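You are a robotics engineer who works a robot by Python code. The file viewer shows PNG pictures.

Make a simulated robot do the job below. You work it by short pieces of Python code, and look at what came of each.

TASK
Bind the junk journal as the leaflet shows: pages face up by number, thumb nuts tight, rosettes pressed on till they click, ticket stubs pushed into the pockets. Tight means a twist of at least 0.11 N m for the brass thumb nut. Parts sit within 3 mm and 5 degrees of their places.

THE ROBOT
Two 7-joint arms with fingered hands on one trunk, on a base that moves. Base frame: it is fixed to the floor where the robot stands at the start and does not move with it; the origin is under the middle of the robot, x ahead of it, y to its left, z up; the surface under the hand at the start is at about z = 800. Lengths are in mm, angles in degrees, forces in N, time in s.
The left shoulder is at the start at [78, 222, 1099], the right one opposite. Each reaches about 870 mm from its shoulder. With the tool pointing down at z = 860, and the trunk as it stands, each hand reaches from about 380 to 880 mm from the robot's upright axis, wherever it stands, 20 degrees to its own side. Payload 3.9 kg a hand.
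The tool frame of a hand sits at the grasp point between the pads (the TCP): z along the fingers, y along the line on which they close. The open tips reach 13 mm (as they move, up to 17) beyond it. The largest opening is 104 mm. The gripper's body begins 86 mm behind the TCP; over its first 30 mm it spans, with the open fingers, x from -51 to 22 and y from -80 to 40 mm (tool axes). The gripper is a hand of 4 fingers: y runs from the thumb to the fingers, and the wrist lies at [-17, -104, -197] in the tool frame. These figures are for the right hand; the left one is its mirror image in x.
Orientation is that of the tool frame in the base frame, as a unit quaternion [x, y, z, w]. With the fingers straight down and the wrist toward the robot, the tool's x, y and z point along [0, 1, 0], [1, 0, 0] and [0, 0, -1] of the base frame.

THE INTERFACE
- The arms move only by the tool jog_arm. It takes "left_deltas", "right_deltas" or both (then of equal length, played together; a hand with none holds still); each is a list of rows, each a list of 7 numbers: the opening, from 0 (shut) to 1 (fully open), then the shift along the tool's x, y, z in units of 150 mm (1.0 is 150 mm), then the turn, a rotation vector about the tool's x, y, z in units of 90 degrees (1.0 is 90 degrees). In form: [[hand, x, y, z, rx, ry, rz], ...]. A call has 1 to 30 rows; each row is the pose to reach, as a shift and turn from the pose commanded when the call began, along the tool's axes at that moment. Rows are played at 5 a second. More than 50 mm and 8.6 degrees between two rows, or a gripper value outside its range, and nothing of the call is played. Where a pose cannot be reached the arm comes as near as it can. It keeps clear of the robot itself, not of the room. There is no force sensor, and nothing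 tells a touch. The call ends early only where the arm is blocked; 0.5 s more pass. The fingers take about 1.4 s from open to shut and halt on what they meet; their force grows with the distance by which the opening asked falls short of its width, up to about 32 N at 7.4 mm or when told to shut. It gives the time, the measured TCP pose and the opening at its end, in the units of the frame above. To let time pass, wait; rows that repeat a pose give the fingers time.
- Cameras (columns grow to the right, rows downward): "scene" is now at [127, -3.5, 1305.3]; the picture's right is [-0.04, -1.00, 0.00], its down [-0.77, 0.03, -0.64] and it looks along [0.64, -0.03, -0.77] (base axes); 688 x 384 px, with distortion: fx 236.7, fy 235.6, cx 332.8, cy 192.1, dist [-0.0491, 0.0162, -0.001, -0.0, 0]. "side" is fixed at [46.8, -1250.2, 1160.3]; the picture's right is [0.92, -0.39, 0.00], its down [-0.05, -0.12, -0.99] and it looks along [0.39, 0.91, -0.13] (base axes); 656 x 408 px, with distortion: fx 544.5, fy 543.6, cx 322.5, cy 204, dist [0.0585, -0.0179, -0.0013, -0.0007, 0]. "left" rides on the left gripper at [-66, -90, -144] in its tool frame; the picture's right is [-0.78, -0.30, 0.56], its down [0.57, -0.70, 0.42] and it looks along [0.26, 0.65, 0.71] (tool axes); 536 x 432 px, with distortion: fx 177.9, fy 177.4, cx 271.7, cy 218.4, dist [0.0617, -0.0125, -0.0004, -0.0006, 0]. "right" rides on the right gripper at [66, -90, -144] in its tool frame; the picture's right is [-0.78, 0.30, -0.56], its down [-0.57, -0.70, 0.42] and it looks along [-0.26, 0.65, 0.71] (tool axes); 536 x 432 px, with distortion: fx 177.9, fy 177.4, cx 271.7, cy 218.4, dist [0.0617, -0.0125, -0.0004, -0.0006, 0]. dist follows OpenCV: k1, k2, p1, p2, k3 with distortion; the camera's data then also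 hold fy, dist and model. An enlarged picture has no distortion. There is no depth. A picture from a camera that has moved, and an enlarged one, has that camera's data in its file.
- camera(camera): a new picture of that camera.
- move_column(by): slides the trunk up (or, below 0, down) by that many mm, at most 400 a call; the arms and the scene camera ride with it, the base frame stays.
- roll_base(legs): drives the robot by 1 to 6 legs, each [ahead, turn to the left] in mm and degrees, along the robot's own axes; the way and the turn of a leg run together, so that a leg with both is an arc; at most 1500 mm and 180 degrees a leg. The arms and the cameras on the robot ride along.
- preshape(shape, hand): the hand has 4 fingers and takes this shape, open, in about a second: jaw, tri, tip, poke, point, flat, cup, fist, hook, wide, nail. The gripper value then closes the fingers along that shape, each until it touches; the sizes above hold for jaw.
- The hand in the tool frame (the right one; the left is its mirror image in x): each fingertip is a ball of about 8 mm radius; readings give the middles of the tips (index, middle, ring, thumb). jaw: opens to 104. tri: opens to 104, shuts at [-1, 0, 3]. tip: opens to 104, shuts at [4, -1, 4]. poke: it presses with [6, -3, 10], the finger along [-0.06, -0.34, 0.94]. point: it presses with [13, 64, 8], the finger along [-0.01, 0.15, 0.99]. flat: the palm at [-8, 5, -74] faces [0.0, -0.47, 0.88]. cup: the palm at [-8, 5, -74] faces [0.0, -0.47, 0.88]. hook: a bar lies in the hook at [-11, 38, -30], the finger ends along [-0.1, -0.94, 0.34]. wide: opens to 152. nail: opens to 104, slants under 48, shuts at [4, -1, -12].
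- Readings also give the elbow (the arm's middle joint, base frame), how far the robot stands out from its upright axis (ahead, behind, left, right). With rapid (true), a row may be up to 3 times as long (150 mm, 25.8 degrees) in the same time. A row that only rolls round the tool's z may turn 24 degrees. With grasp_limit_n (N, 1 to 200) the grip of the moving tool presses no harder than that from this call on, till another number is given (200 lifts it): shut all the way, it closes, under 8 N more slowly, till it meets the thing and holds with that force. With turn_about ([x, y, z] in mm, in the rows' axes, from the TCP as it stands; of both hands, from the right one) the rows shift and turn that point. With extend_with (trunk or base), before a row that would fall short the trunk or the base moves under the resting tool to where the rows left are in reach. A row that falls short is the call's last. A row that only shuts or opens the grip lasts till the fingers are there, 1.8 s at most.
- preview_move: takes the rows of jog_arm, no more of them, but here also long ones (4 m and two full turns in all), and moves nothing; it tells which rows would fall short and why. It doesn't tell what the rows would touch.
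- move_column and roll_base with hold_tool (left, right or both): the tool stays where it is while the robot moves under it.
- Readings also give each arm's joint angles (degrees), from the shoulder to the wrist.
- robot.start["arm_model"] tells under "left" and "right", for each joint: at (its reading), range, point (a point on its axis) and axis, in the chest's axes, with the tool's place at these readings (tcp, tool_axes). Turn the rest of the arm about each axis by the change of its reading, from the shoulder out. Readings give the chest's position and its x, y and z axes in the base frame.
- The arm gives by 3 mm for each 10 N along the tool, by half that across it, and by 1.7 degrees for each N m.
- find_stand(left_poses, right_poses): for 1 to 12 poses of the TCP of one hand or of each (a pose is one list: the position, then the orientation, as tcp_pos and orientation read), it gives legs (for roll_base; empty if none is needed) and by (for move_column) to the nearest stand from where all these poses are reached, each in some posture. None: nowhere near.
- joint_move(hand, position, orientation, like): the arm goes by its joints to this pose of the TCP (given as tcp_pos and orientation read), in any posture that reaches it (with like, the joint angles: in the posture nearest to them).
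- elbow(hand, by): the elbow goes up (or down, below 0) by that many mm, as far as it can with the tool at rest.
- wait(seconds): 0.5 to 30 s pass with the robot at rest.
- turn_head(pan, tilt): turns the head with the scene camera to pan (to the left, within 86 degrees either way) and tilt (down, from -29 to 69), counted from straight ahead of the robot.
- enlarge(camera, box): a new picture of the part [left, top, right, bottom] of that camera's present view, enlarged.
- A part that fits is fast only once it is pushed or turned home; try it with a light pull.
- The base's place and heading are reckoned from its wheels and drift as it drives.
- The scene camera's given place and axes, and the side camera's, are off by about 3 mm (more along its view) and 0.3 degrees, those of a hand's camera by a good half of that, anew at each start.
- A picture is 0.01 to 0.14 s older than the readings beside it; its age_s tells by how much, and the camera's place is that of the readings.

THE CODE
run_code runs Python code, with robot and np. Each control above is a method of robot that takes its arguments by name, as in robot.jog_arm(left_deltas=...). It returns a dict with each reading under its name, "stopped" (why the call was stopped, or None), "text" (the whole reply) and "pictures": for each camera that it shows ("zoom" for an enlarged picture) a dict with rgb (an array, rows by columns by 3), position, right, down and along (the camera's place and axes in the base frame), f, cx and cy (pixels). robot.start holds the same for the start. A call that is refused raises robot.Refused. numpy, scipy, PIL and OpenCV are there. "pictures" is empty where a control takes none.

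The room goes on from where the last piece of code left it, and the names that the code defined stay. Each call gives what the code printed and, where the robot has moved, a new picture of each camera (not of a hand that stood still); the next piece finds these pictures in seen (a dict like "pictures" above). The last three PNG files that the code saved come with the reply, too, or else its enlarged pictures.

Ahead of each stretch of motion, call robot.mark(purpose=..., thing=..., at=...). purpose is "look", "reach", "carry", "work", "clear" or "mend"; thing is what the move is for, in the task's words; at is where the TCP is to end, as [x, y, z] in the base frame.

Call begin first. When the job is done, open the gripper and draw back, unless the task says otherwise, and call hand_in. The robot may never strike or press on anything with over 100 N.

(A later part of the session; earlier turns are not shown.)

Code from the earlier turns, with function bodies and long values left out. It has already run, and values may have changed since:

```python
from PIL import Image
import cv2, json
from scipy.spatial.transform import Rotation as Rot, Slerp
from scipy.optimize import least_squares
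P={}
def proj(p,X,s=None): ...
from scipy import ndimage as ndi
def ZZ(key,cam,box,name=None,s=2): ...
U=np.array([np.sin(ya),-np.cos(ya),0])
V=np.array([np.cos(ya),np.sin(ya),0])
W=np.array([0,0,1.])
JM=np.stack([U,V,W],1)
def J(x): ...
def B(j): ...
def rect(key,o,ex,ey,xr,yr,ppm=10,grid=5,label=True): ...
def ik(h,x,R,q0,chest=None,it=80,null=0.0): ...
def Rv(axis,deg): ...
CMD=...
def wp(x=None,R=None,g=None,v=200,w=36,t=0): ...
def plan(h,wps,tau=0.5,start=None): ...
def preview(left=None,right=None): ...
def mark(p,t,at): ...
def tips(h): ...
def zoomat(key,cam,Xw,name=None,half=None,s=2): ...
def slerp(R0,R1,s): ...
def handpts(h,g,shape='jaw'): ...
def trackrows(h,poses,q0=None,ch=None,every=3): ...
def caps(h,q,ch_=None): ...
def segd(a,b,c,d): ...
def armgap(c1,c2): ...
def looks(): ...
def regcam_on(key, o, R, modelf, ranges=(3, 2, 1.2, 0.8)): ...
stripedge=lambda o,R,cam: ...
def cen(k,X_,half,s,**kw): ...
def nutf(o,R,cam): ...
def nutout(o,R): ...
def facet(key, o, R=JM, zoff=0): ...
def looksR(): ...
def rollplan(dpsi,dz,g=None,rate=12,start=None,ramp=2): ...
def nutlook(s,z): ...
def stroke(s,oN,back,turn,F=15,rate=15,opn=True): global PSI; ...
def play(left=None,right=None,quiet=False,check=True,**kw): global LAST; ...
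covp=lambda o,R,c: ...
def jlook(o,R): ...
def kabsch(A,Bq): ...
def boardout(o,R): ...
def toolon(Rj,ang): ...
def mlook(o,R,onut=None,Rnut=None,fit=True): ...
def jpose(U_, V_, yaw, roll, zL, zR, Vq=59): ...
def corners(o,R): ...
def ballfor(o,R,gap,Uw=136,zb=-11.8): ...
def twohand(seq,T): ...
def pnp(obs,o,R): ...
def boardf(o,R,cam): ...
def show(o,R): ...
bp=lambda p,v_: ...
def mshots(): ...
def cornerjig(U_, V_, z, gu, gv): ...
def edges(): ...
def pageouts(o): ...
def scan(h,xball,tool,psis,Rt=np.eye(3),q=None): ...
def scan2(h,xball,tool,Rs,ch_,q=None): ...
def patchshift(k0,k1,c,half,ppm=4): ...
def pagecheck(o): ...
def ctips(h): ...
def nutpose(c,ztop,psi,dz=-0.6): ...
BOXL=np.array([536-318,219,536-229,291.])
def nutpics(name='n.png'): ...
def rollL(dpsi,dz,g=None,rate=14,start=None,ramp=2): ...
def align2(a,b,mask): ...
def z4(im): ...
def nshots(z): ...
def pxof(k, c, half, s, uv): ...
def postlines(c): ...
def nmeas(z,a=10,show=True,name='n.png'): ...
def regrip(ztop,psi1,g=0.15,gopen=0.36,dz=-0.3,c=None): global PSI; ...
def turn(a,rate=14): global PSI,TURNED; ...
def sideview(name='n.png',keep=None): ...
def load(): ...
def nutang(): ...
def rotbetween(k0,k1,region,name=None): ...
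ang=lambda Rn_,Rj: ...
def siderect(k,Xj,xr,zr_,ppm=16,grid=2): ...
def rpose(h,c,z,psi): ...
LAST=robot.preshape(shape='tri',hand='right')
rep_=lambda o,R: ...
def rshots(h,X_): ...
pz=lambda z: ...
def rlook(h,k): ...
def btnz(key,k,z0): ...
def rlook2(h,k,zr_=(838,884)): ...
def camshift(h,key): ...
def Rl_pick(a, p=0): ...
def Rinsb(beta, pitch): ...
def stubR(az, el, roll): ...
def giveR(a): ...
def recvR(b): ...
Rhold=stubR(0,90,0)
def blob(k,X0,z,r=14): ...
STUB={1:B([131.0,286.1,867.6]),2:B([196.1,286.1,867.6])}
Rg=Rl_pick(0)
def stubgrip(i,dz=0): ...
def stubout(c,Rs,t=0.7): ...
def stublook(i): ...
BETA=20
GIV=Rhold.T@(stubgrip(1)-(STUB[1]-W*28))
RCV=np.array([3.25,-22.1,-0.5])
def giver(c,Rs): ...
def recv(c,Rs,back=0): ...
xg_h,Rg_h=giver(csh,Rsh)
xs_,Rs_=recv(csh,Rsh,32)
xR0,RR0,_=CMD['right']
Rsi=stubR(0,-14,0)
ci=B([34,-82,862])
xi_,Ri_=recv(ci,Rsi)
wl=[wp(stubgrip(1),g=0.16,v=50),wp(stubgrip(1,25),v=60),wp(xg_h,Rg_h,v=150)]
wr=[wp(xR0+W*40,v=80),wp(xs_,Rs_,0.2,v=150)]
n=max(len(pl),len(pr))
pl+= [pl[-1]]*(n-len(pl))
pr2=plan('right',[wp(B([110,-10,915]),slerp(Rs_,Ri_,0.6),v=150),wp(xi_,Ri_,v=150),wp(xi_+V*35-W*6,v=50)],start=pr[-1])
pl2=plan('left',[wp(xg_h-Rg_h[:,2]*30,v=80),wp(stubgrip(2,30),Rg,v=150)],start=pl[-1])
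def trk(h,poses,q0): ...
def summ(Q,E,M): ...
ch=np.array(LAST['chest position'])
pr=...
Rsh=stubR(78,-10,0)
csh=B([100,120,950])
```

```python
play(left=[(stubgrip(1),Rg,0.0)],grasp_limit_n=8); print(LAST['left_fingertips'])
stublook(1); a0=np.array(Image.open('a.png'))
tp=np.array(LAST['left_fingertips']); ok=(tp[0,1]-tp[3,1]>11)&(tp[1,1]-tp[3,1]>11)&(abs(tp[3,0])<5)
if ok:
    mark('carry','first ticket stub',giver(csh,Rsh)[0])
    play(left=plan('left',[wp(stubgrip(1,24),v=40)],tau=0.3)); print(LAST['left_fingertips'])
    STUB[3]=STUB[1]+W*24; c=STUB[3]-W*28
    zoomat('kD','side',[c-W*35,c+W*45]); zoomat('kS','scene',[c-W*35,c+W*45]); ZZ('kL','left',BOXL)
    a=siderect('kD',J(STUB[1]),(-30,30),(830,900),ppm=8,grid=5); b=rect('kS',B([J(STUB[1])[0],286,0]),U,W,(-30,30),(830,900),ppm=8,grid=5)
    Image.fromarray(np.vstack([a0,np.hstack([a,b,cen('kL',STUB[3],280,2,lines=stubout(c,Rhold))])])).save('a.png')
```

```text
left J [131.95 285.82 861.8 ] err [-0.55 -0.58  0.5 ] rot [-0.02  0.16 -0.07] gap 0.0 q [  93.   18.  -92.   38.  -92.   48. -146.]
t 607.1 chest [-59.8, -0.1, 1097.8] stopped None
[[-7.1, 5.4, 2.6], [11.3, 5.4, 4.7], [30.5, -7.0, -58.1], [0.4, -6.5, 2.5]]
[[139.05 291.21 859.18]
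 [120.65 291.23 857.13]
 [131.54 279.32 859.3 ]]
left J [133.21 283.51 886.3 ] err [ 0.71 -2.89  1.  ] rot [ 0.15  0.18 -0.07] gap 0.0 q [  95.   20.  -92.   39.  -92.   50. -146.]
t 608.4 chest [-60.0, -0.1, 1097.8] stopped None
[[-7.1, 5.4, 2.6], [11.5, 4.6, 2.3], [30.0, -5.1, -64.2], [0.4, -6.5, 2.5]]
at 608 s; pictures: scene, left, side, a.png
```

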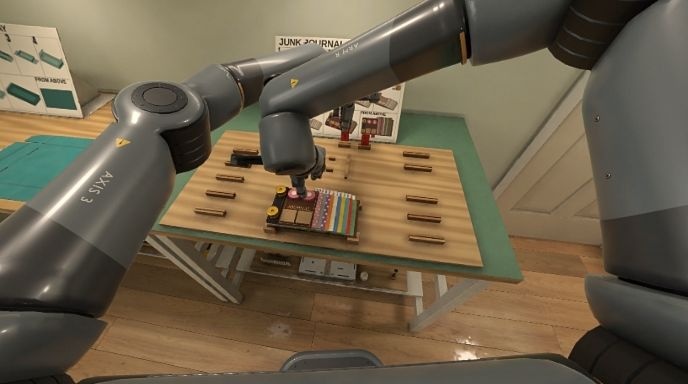

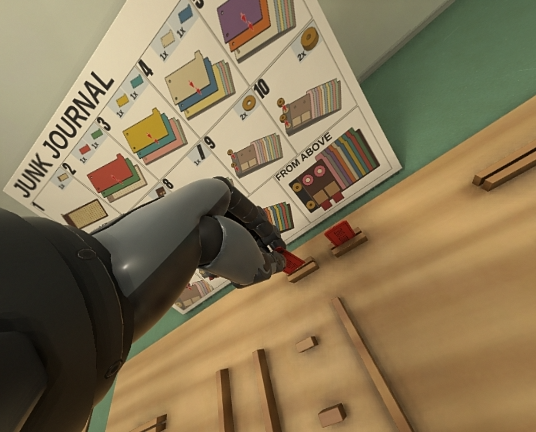

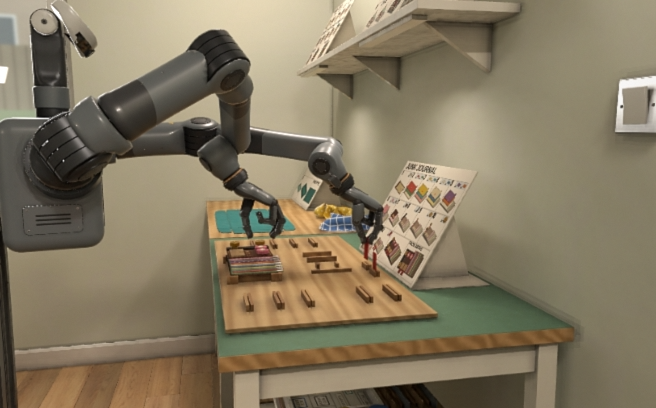

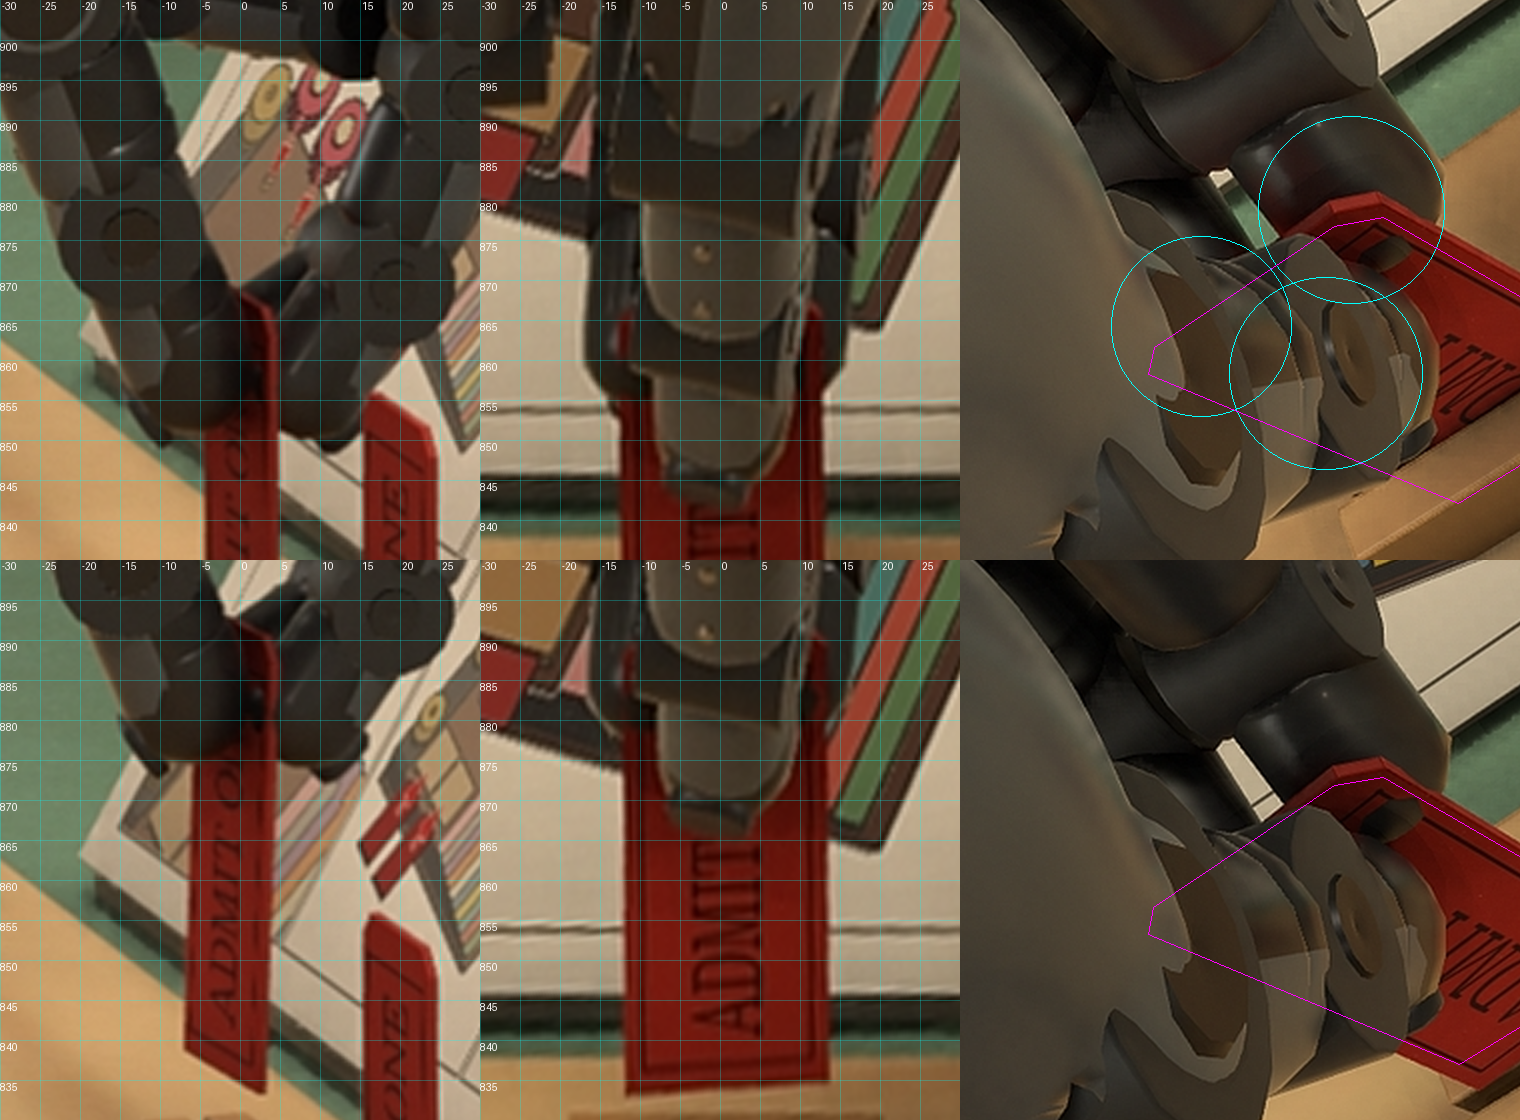

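```python
xg_h,Rg_h=giver(csh,Rsh); xs_,Rs_=recv(csh,Rsh,30)
x0=CMD['left'][0]
pl=plan('left',[wp(x0+W*25-V*12,v=90),wp(xg_h,Rg_h,v=150,w=40)],tau=0.6)
pr=plan('right',[wp(xs_,Rs_,0.2,v=150,w=40)],tau=0.6)
# clearance between the two hands and arms along the way
QL=trk('left',pl,LAST['left_joint angles'])[0]; QR=trk('right',pr,LAST['right_joint angles'])[0]
n=max(len(pl),len(pr)); gaps=[]
for i in range(n):
    il,ir=min(i,len(pl)-1),min(i,len(pr)-1)
    A,r1=handpts('left',0); A2,r2=handpts('right',pr[ir][2]); a=pl[il][0]+A@pl[il][1].T; b=pr[ir][0]+A2@pr[ir][1].T
    e=pl[il][0]+np.array([[x,0,49.7] for x in (-11,14)])@pl[il][1].T
    gaps.append((round(armgap(caps('left',QL[il]),caps('right',QR[ir]))),round((np.linalg.norm(a[:,None]-b[None],axis=-1)-r1[:,None]-r2[None]).min()),round((np.linalg.norm(e[:,None]-b[None],axis=-1)-r2[None]).min()),round((b[:,2]-r2).min()),round((a[:,2]-r1).min())))
print(gaps)
```

```text
[(12, 76, 218, 887, 876), (7, 71, 208, 887, 883), (-1, 68, 190, 887, 891), (-9, 59, 170, 888, 897), (-14, 54, 149, 888, 898), (-10, 49, 130, 890, 898), (3, 33, 111, 892, 898), (24, 32, 92, 894, 899), (52, 49, 75, 896, 899), (60, 62, 61, 898, 898), (75, 60, 46, 901, 898), (81, 56, 33, 905, 898), (84, 51, 23, 907, 896), (92, 45, 16, 908, 895), (102, 44, 12, 910, 893), (111, 45, 9, 911, 893), (118, 46, 9, 911, 893), (123, 47, 13, 911, 893), (127, 48, 16, 911, 892), (128, 49, 18, 911, 892)]
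at 608 s; pictures: none, as the robot has not moved
```

```python
def gapsof(pl,pr,stubL=True):
    QL=trk('left',pl,LAST['left_joint angles'])[0]; QR=trk('right',pr,LAST['right_joint angles'])[0]
    n=max(len(pl),len(pr)); gaps=[]
    for i in range(n):
        il,ir=min(i,len(pl)-1),min(i,len(pr)-1)
        A,r1=handpts('left',pl[il][2]); A2,r2=handpts('right',pr[ir][2]); a=pl[il][0]+A@pl[il][1].T; b=pr[ir][0]+A2@pr[ir][1].T
        e=pl[il][0]+np.array([[x,0,49.7] for x in (-11,14)])@pl[il][1].T
        c1,c2=caps('left',QL[il]),caps('right',QR[ir]); d=[(segd(a_,b_,c_,d_)-r-rr,i1,i2) for i1,(a_,b_,r) in enumerate(c1) for i2,(c_,d_,rr) in enumerate(c2)]; m=min(d)
        gaps.append('%d(%d%d)/%d'%(m[0],m[1],m[2],(np.linalg.norm(a[:,None]-b[None],axis=-1)-r1[:,None]-r2[None]).min())+('/%d'%(np.linalg.norm(e[:,None]-b[None],axis=-1)-r2[None]).min() if stubL else ''))
    print(' '.join(gaps))
x1=CMD['right'][0]
pr=plan('right',[wp(x1+U*75-V*5+W*10,slerp(CMD['right'][1],Rs_,0.3),0.3,v=150,w=40),wp(xs_+U*15,slerp(CMD['right'][1],Rs_,0.9),0.2,v=150,w=40),wp(xs_,Rs_,v=60,w=40)],tau=0.6)
pl=plan('left',[wp(x0+W*25,v=35),wp(xg_h,Rg_h,v=150,w=40)],tau=0.6)
gapsof(pl,pr); preview(pl,pr)
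```

```text
11(16)/77/220 7(16)/75/217 2(16)/74/214 1(16)/78/212 6(16)/81/208 15(16)/75/197 27(16)/62/178 41(16)/55/156 59(16)/59/135 73(66)/72/115 74(66)/76/98 89(66)/92/81 105(55)/82/65 103(55)/70/51 104(55)/60/38 105(55)/52/27 108(55)/47/17 112(55)/46/10 118(55)/46/9 123(55)/47/13 126(55)/48/16 127(55)/48/17
22 rows: every row is in reach
left fingertips at the last pose, as now bent (base frame): [[531.0, 9.0, 941.0], [514.0, 16.0, 942.0], [523.0, 86.0, 940.0], [526.0, 15.0, 954.0]]
right fingertips at the last pose, as now bent (base frame): [[516.0, -57.0, 931.0], [497.0, -56.0, 933.0], [477.0, -107.0, 977.0], [511.0, -48.0, 987.0]]
at 608 s; pictures: scene, side
```

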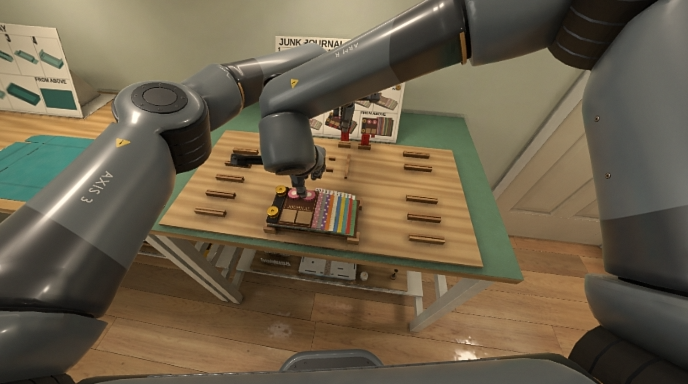

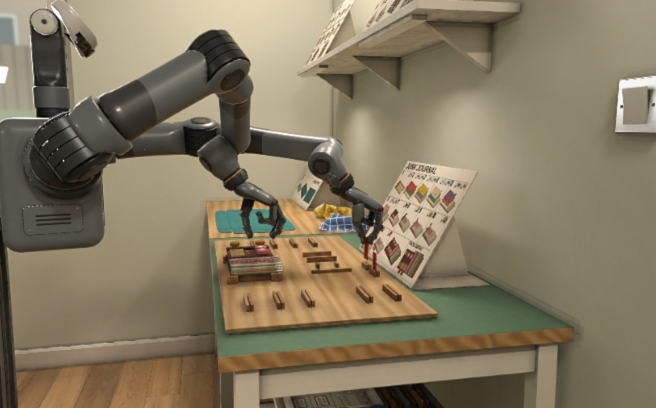

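```python
pr=plan('right',[wp(x1+U*70-V*10,slerp(CMD['right'][1],Rs_,0.06),0.3,v=150,w=40),wp(xs_+U*20,slerp(CMD['right'][1],Rs_,0.92),0.2,v=150,w=41),wp(xs_,Rs_,v=50,w=40)],tau=0.6)
pl=plan('left',[wp(x0+W*25,v=35),wp(xg_h,Rg_h,v=150,w=40)],tau=0.6)
gapsof(pl,pr)
play(left=pl,right=pr,grasp_limit_n=6); print(LAST['left_fingertips'],LAST['right_fingertips'])
def hoshots(c,Rs):
    pts=stubout(c,Rs)[0]; pts=np.vstack([pts,c-Rs[:,1]*60,c+Rs[:,1]*45])
    zoomat('hS','scene',pts); zoomat('hL','left',pts); zoomat('hR','right',pts); zoomat('hD','side',pts)
def hoshow(c,Rs,keys=('hS','hL','hR','hD'),balls=True):
    bl=[(t,8) for t in tips('right')[[0,1,3]]] if balls else []
    ims=[cen(k,c-Rs[:,1]*12,330,2,lines=stubout(c,Rs),balls=bl) for k in keys]
    Image.fromarray(np.vstack([np.hstack(ims[:2]),np.hstack(ims[2:4])]) if len(ims)==4 else np.hstack(ims)).save('a.png')
hoshots(csh,Rsh); hoshow(csh,Rsh)
```

```text
13(16)/78/220 16(16)/78/219 23(16)/82/219 28(16)/87/216 27(16)/93/208 23(16)/90/192 24(16)/78/173 33(16)/65/151 48(16)/61/131 69(16)/70/112 80(66)/81/96 87(66)/90/81 107(66)/85/67 107(55)/77/55 110(55)/69/45 113(55)/63/34 116(55)/57/23 117(55)/51/14 119(55)/47/10 123(55)/47/13 126(55)/48/16 127(55)/48/17
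left J [ 79.75 125.09 946.  ] err [ 0.29 -0.81  0.06] rot [ 0.03 -0.01  0.04] gap 0.0 q [ 62.  43. -63.  56. -39.  85. -99.]
right J [152.97 121.75 960.3 ] err [ 1.63 -1.15  2.06] rot [ 0.49 -0.51  0.08] gap 21.8 q [ 88.  72. -99.  93. -31.  52. -76.]
t 613.2 chest [-60.1, -0.0, 1098.3] stopped None
[[-7.1, 7.4, 3.8], [12.6, 5.1, 3.6], [29.4, -4.7, -64.3], [0.4, -6.3, 3.4]] [[7.7, 19.3, 4.0], [-10.3, 19.0, 4.3], [-29.1, -7.6, -53.9], [-0.6, -19.3, 2.3]]
at 613 s; pictures: scene, right, left, side, a.png
```

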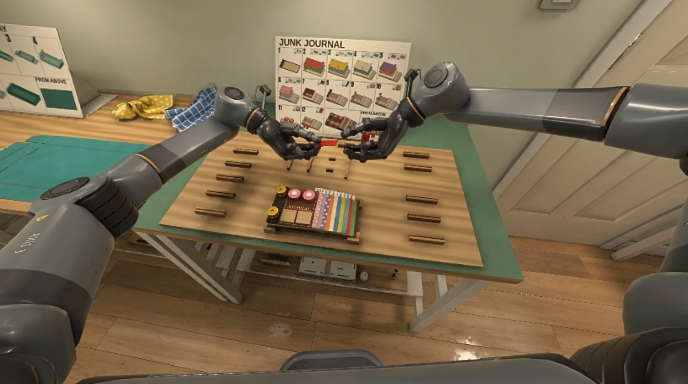

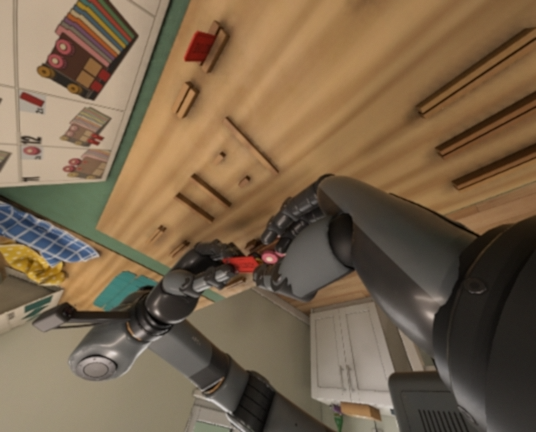

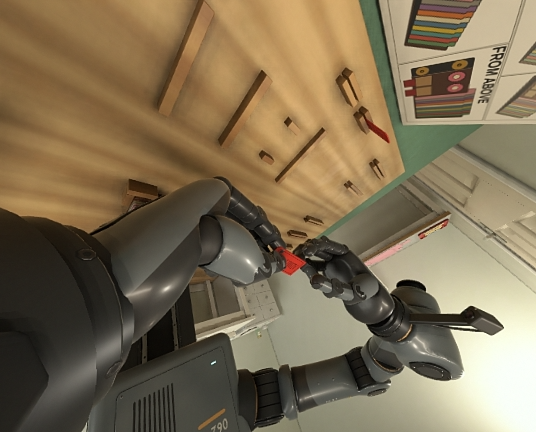

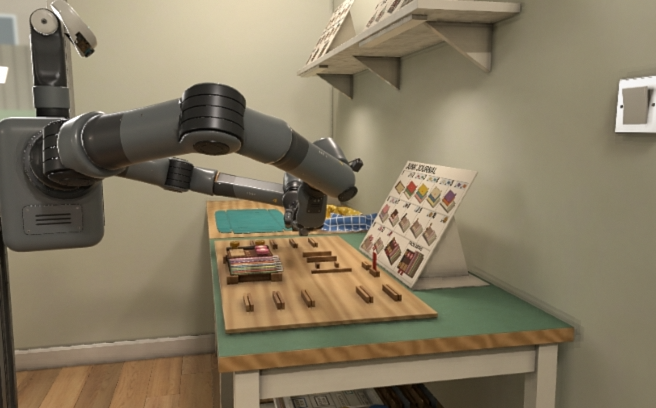

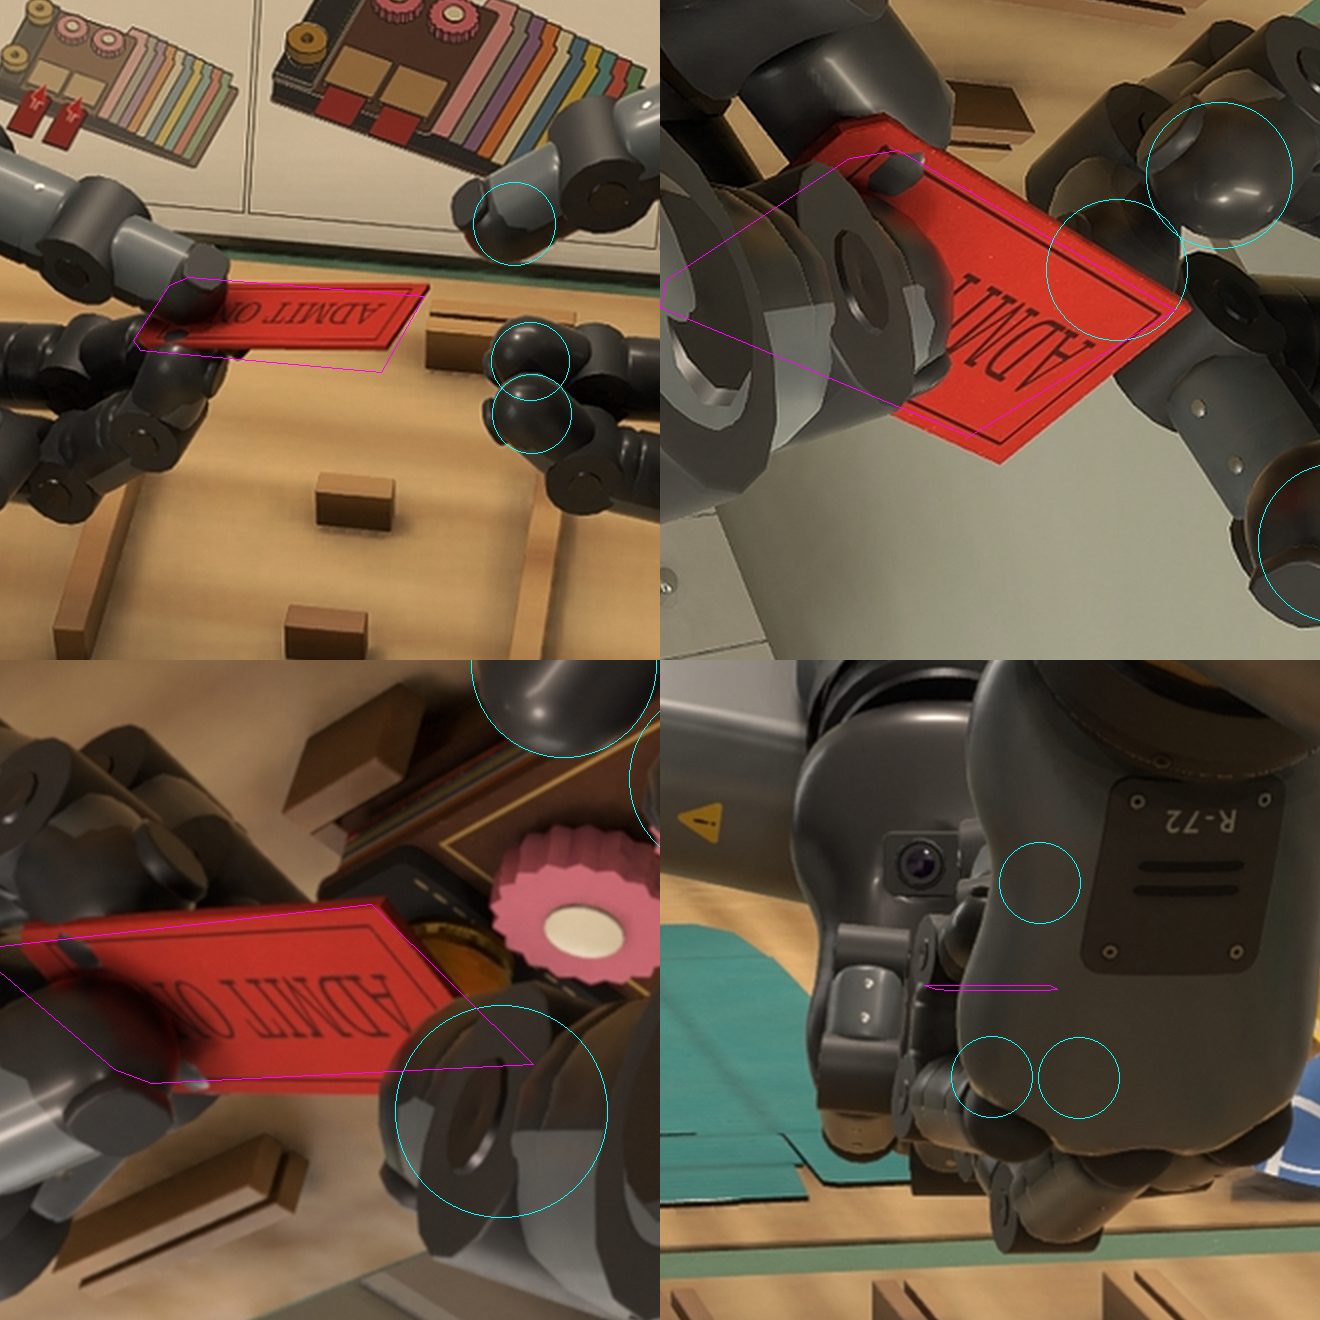

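```python
FR=dict(w=10.65,a=-25.9,b=22.6)
def framepts():
    ps=[];ns=[]
    for v in np.linspace(FR['a']+1.5,FR['b']-1.5,24): ps+=[[-FR['w'],v,.7],[FR['w'],v,.7]]; ns+=[[-1,0,0],[1,0,0]]
    for u in np.linspace(-9,9,13): ps+=[[u,FR['a'],.7],[u,FR['b'],.7]]; ns+=[[0,-1,0],[0,1,0]]
    return np.array(ps,float),np.array(ns,float)
def ridge(key,Xw,Nw,rng):
    p=P[key]; im=p['rgb'].astype(np.float32); ts=np.arange(-rng-.9,rng+.91,0.05)
    uv=proj(p,Xw[:,None]+ts[None,:,None]*Nw[:,None],1).astype(np.float32)
    ok=(uv.min((1,2))>1)&(uv[...,0].max(1)<im.shape[1]-2)&(uv[...,1].max(1)<im.shape[0]-2)
    pr=cv2.remap(im,uv[...,0],uv[...,1],cv2.INTER_CUBIC); r=ndi.gaussian_filter1d(pr[...,0],2,axis=1); red=(pr[...,0]>2.0*pr[...,1])&(pr[...,0]>35)
    k=16; sc=np.full(r.shape,-1.); sc[:,k:-k]=(np.minimum(r[:,:-2*k],r[:,2*k:])-r[:,k:-k])/np.maximum(r[:,k:-k],10)*(red[:,:-2*k]&red[:,2*k:])
    i=sc.argmax(1); n=np.arange(len(i)); ok&=sc[n,i]>0.07
    j=np.array([ii-5+r[nn,max(ii-5,0):ii+6].argmin() for nn,ii in zip(n,i)]).clip(0,len(ts)-1)
    return Xw+ts[j][:,None]*Nw,ok
def fitstub(keys,o,Rp,ranges=(1.5,1.0,0.6),prior=None):
    Mp,Mn=framepts()
    for rng in ranges:
        obs=[]
        for k in keys:
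            Xw=o+Mp@Rp.T; Nw=Mn@Rp.T; E,ok=ridge(k,Xw,Nw,rng); Tw=np.cross(Rp[:,2],Nw)
            nn=np.cross(E-P[k]['position'],Tw); nn/=np.linalg.norm(nn,axis=1)[:,None]; obs.append((Mp[ok],E[ok],nn[ok]))
        def rs(x,split=False):
            R=Rot.from_rotvec(x[3:]/30).as_matrix()@Rp; r=[((o+x[:3]+m@R.T-E)*nn).sum(1) for m,E,nn in obs]
            return r if split else np.concatenate(r+[x*0.01]+([prior(o+x[:3],R)] if prior else []))
        s=least_squares(rs,np.zeros(6),loss='cauchy',f_scale=0.3*rng); rr=rs(s.x,True)
        o=o+s.x[:3]; Rp=Rot.from_rotvec(s.x[3:]/30).as_matrix()@Rp
    print(' fit',[(k,len(r),round(float(np.median(np.abs(r))),2) if len(r) else None) for k,r in zip(keys,rr)]); return o,Rp
def cpx(k,X_,half,ab): u,v=proj(P[k],X_,2); return (int(u)-half+ab[0],int(v)-half+ab[1])
Xc=csh-Rsh[:,1]*12
obs=[('hS',(12.65,-28,.7),cpx('hS',Xc,330,(428,285))),('hS',(-12.65,-28,.7),cpx('hS',Xc,330,(389,346))),
     ('hL',(12.65,-28,.7),cpx('hL',Xc,330,(531,314))),('hL',(-12.65,-28,.7),cpx('hL',Xc,330,(339,462))),('hL',(12.65,25,.7),cpx('hL',Xc,330,(221,121))),
     ('hR',(12.65,-28,.7),cpx('hR',Xc,330,(379,249)))]
o0,R0_=pnp(obs,csh,Rsh)
def srel(o,R,c=None,Rs=None):
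    c=csh if c is None else c; Rs=Rsh if Rs is None else Rs; print('  off',Rs.T@(o-c),'rot',np.degrees(Rot.from_matrix(Rs.T@R).as_rotvec()))
srel(o0,R0_)
for ks in (['hL'],['hR'],['hS'],['hS','hL','hR']):
    o1,R1=fitstub(ks,o0,R0_); srel(o1,R1)
hoshow(o1,R1,keys=('hS','hL','hR'))
```

```text
[ 3.7  5.6  0.8  8.8 -0.2  3.   0.5  4.7  0.7 -0.3 -6.  -3.2]
  off [-0.09 -1.82 -0.47] rot [-5.62  6.06  1.72]
 fit [('hL', 44, 0.0)]
  off [-0.06 -1.85 -0.64] rot [-3.99  7.06  1.44]
 fit [('hR', 47, 0.01)]
  off [-6.5   4.05 -3.88] rot [-6.26  9.05  4.23]
 fit [('hS', 14, 0.03)]
  off [ 0.21 -2.06  0.5 ] rot [-4.5   6.87  0.44]
 fit [('hS', 25, 0.23), ('hL', 45, 0.05), ('hR', 39, 0.19)]
  off [ 1.14 -0.56  1.21] rot [-1.22  5.9   0.01]
at 613 s; pictures: a.png
```

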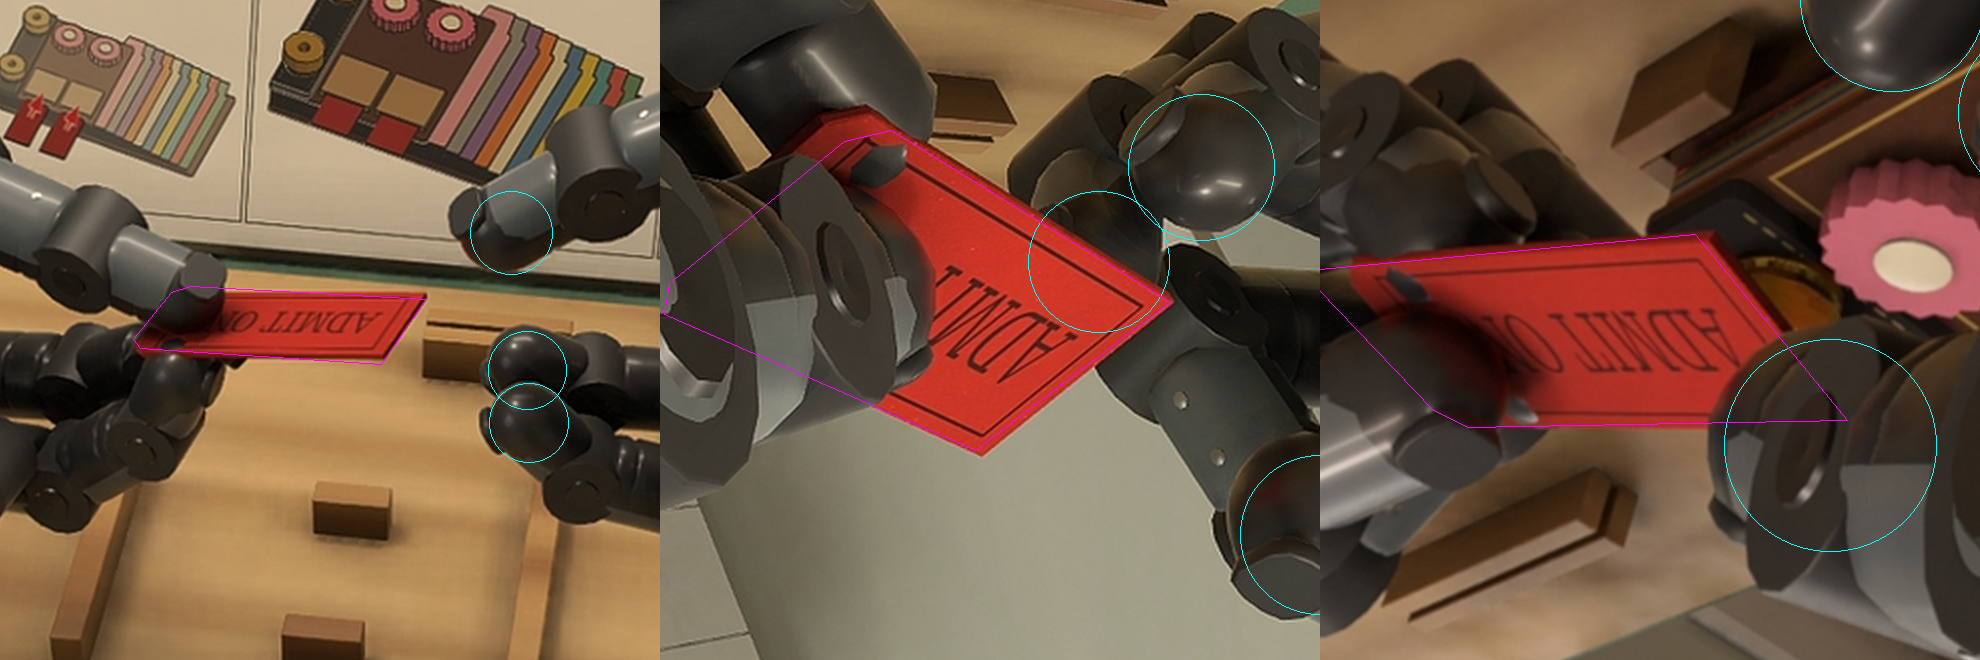

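```python
oS=csh+Rsh@[0,-1.9,-0.3]; RS=Rsh@Rot.from_rotvec(np.radians([-4.7,6.8,1.3])).as_matrix()
Rn=Rsh@Rv([1,0,0],-6)@Rv([0,0,1],1.3); Tp=oS+RS@[0,-19,0]; cn=Tp-Rn@[0,-19,0]
xr_,Rr_=recv(cn,Rn); ER=JM@np.array([1.4,-0.7,1.6]); xr_=xr_-ER
mark('reach','first ticket stub',xr_)
play(right=plan('right',[wp(xr_-Rr_[:,2]*16,Rr_,0.17,v=50),wp(xr_,g=0.13,v=35)],tau=0.3))
hoshots(oS,RS); tp=tips('right')[[0,1,3]]; print((tp-oS)@RS)
o1,R1=fitstub(['hS','hL'],oS,RS); srel(o1,R1); print((tp-o1)@R1)
hoshow(o1,R1,keys=('hS','hL','hR'))
```

```text
right J [123.27 118.94 955.  ] err [ 1.04 -0.67  1.42] rot [ 0.42 -0.06  0.  ] gap 15.9 q [  93.   66. -101.   89.  -34.   54.  -69.]
t 614.8 chest [-59.9, -0.1, 1098.3] stopped None
[[ 11.62 -15.78 -15.26]
 [ -6.86 -22.59 -15.38]
 [  0.6  -19.44  12.79]]
 fit [('hS', 4, 0.1), ('hL', 35, 0.0)]
  off [ 0.25 -1.39 -0.61] rot [-4.03  6.66  1.36]
[[ 11.26 -16.5  -14.86]
 [ -7.23 -23.29 -14.86]
 [  0.31 -19.82  13.25]]
at 615 s; pictures: scene, right, side, a.png
```

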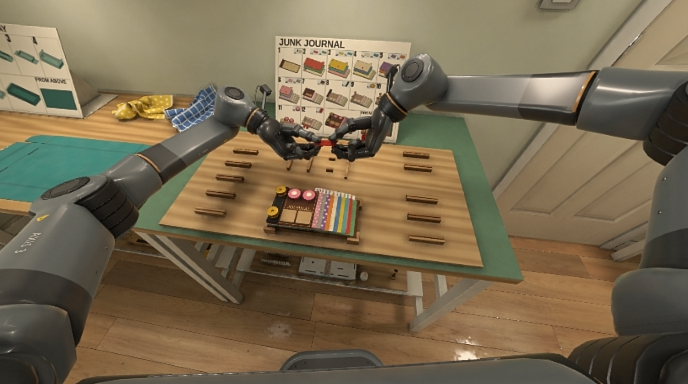

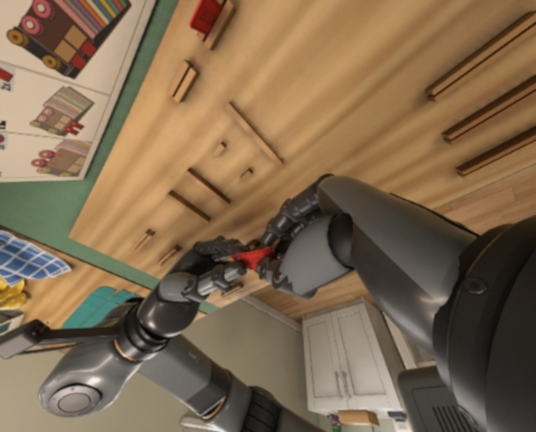

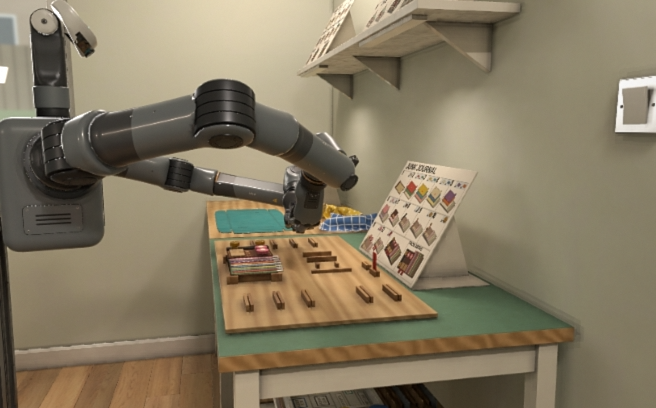

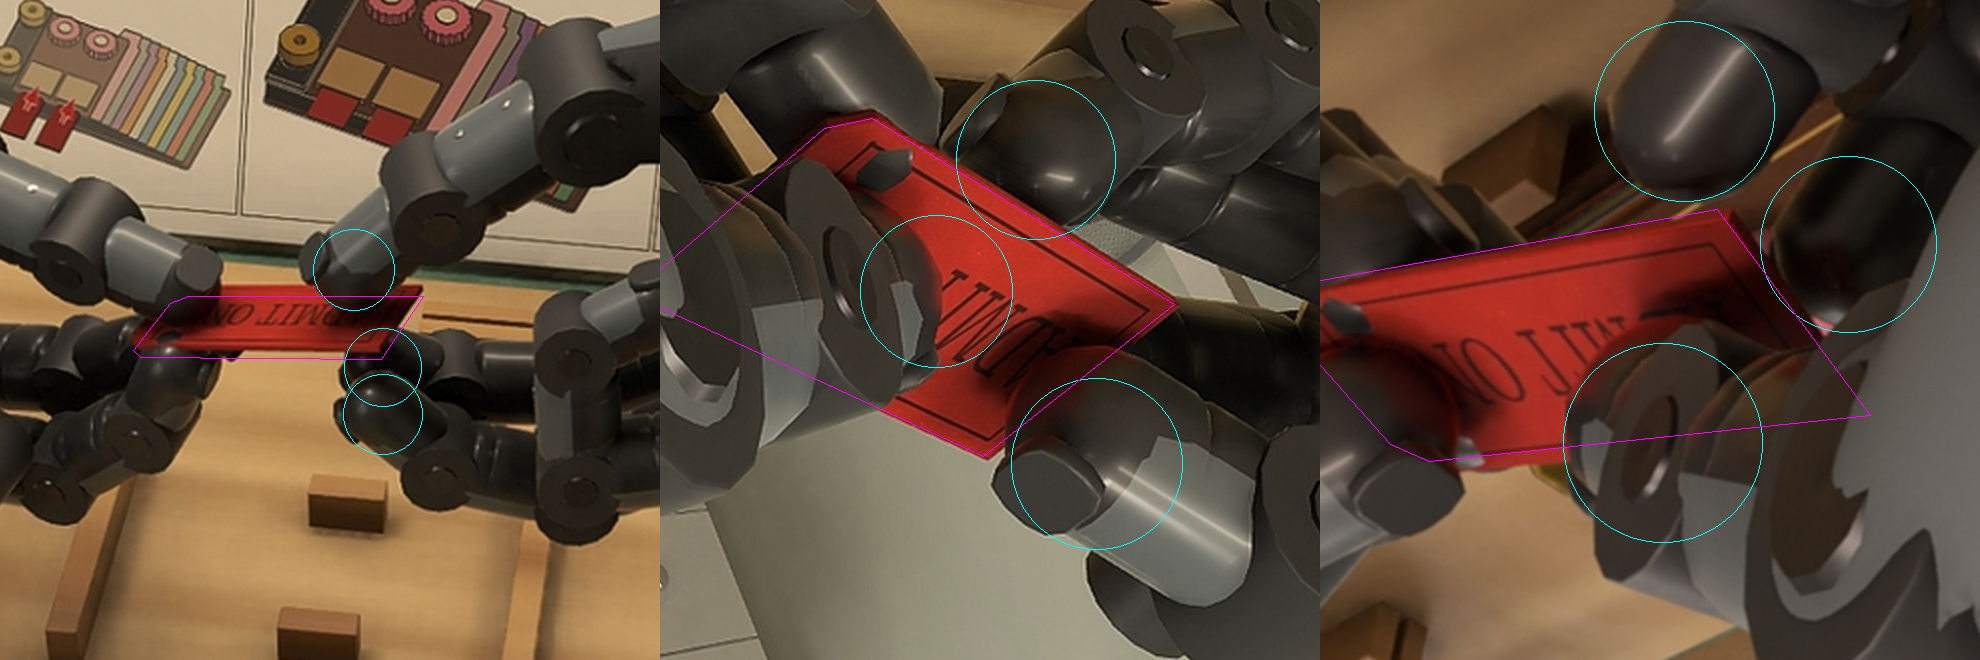

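```python
xr2_=xr_+RS@[-0.8,1.0,0.8]
play(right=[(xr2_,Rr_,0.085)],quiet=True)
play(right=[(xr2_,Rr_,0.0)],grasp_limit_n=6,quiet=True); print(LAST['right_fingertips'])
hoshots(oS,RS); o1,R1=fitstub(['hL'],o1,R1); srel(o1,R1); tp=tips('right')[[0,1,3]]; print((tp-o1)@R1)
hoshow(o1,R1,keys=('hS','hL','hR'))
```

```text
[[7.0, 6.9, 4.0], [-10.7, 6.2, 3.9], [-30.0, -6.8, -55.5], [0.2, -7.7, 2.2]]
 fit [('hL', 32, 0.0)]
  off [-0.02 -1.62 -0.72] rot [-3.88  6.71  1.04]
[[  8.57 -14.25  -4.75]
 [ -8.02 -20.35  -5.86]
 [  1.03 -17.71   9.17]]
at 616 s; pictures: scene, right, side, a.png
```

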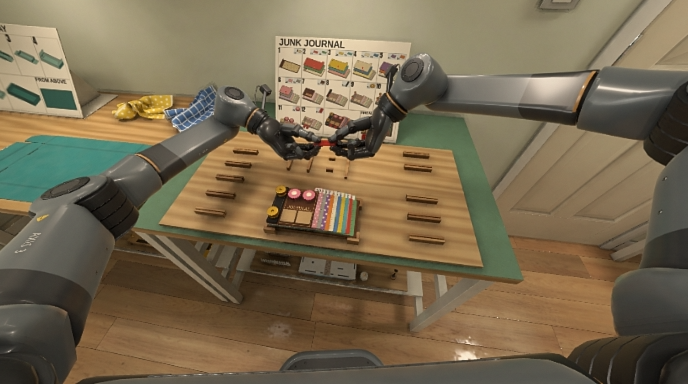

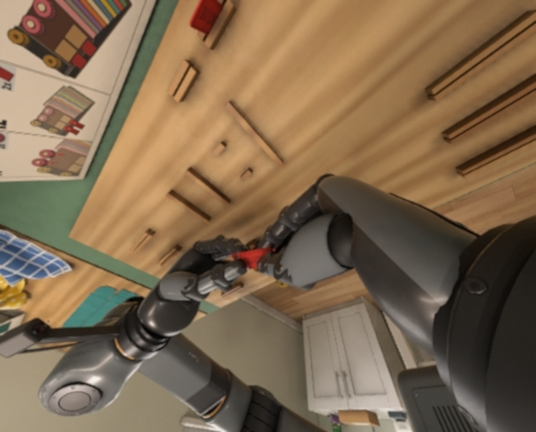

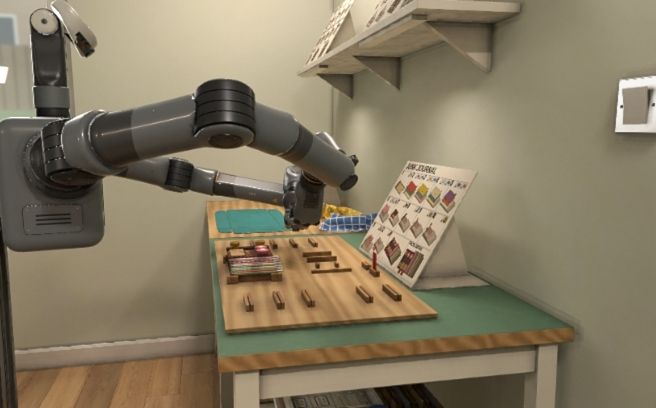

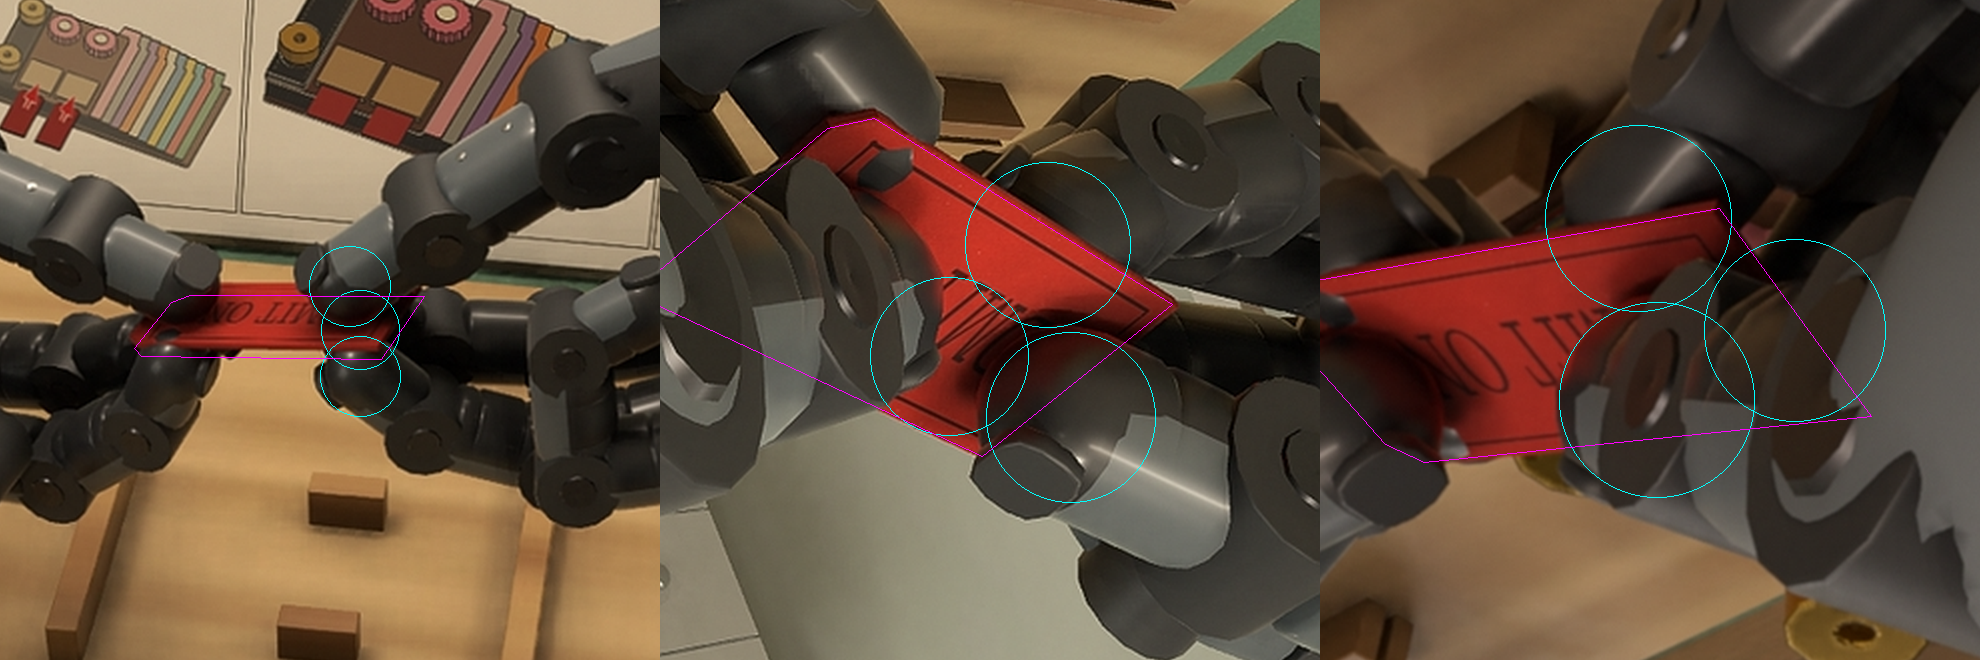

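```python
mark('carry','first ticket stub',xi_)
xl,Rl,_=CMD['left']
pl=[(xl,Rl,0.0)]+plan('left',[wp(xl,g=0.18,t=0.4),wp(xl-Rl[:,2]*28,v=70)],tau=0.25)
play(left=pl,right=[tuple(CMD['right'])]*len(pl),grasp_limit_n=6); print(LAST['right_fingertips'])
hoshots(o1,R1)
for ks in (['hL'],['hS'],['hR']):
    o2,R2=fitstub(ks,o1,R1,ranges=(2.5,1.5,1.0,0.6)); srel(o2,R2)
o2,R2=fitstub(['hL','hS','hR'],o1,R1,ranges=(2.5,1.5,1.0,0.6)); srel(o2,R2)
hoshow(o2,R2,keys=('hS','hL','hR'),balls=False)
```

```text
left J [ 52.45 131.59 941.7 ] err [-0.04 -0.04  0.63] rot [-0.03 -0.1  -0.22] gap 19.0 q [  62.   42.  -63.   50.  -39.   89. -102.]
right J [121.07 118.72 955.6 ] err [ 0.14 -0.42  1.41] rot [ 0.42 -0.06  0.  ] gap 0.0 q [  93.   66. -101.   89.  -34.   54.  -68.]
t 619.0 chest [-59.9, -0.1, 1098.3] stopped None
[[7.0, 6.9, 4.0], [-10.3, 5.3, 3.2], [-30.6, -5.2, -64.5], [0.4, -6.7, 2.7]]
 fit [('hL', 42, 0.01)]
  off [-0.9  -2.41 -0.49] rot [-3.39  7.28  1.94]
 fit [('hS', 29, 0.03)]
  off [10.36  3.86 -8.67] rot [-4.01 11.62  0.78]
 fit [('hR', 45, 0.0)]
  off [-1.1   0.37 -2.01] rot [-3.15  7.19  1.59]
 fit [('hL', 42, 0.79), ('hS', 28, 0.04), ('hR', 33, 0.05)]
  off [-0.3  -2.16 -0.36] rot [-3.35 11.83  1.69]
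at 619 s; pictures: scene, left, side, a.png
```

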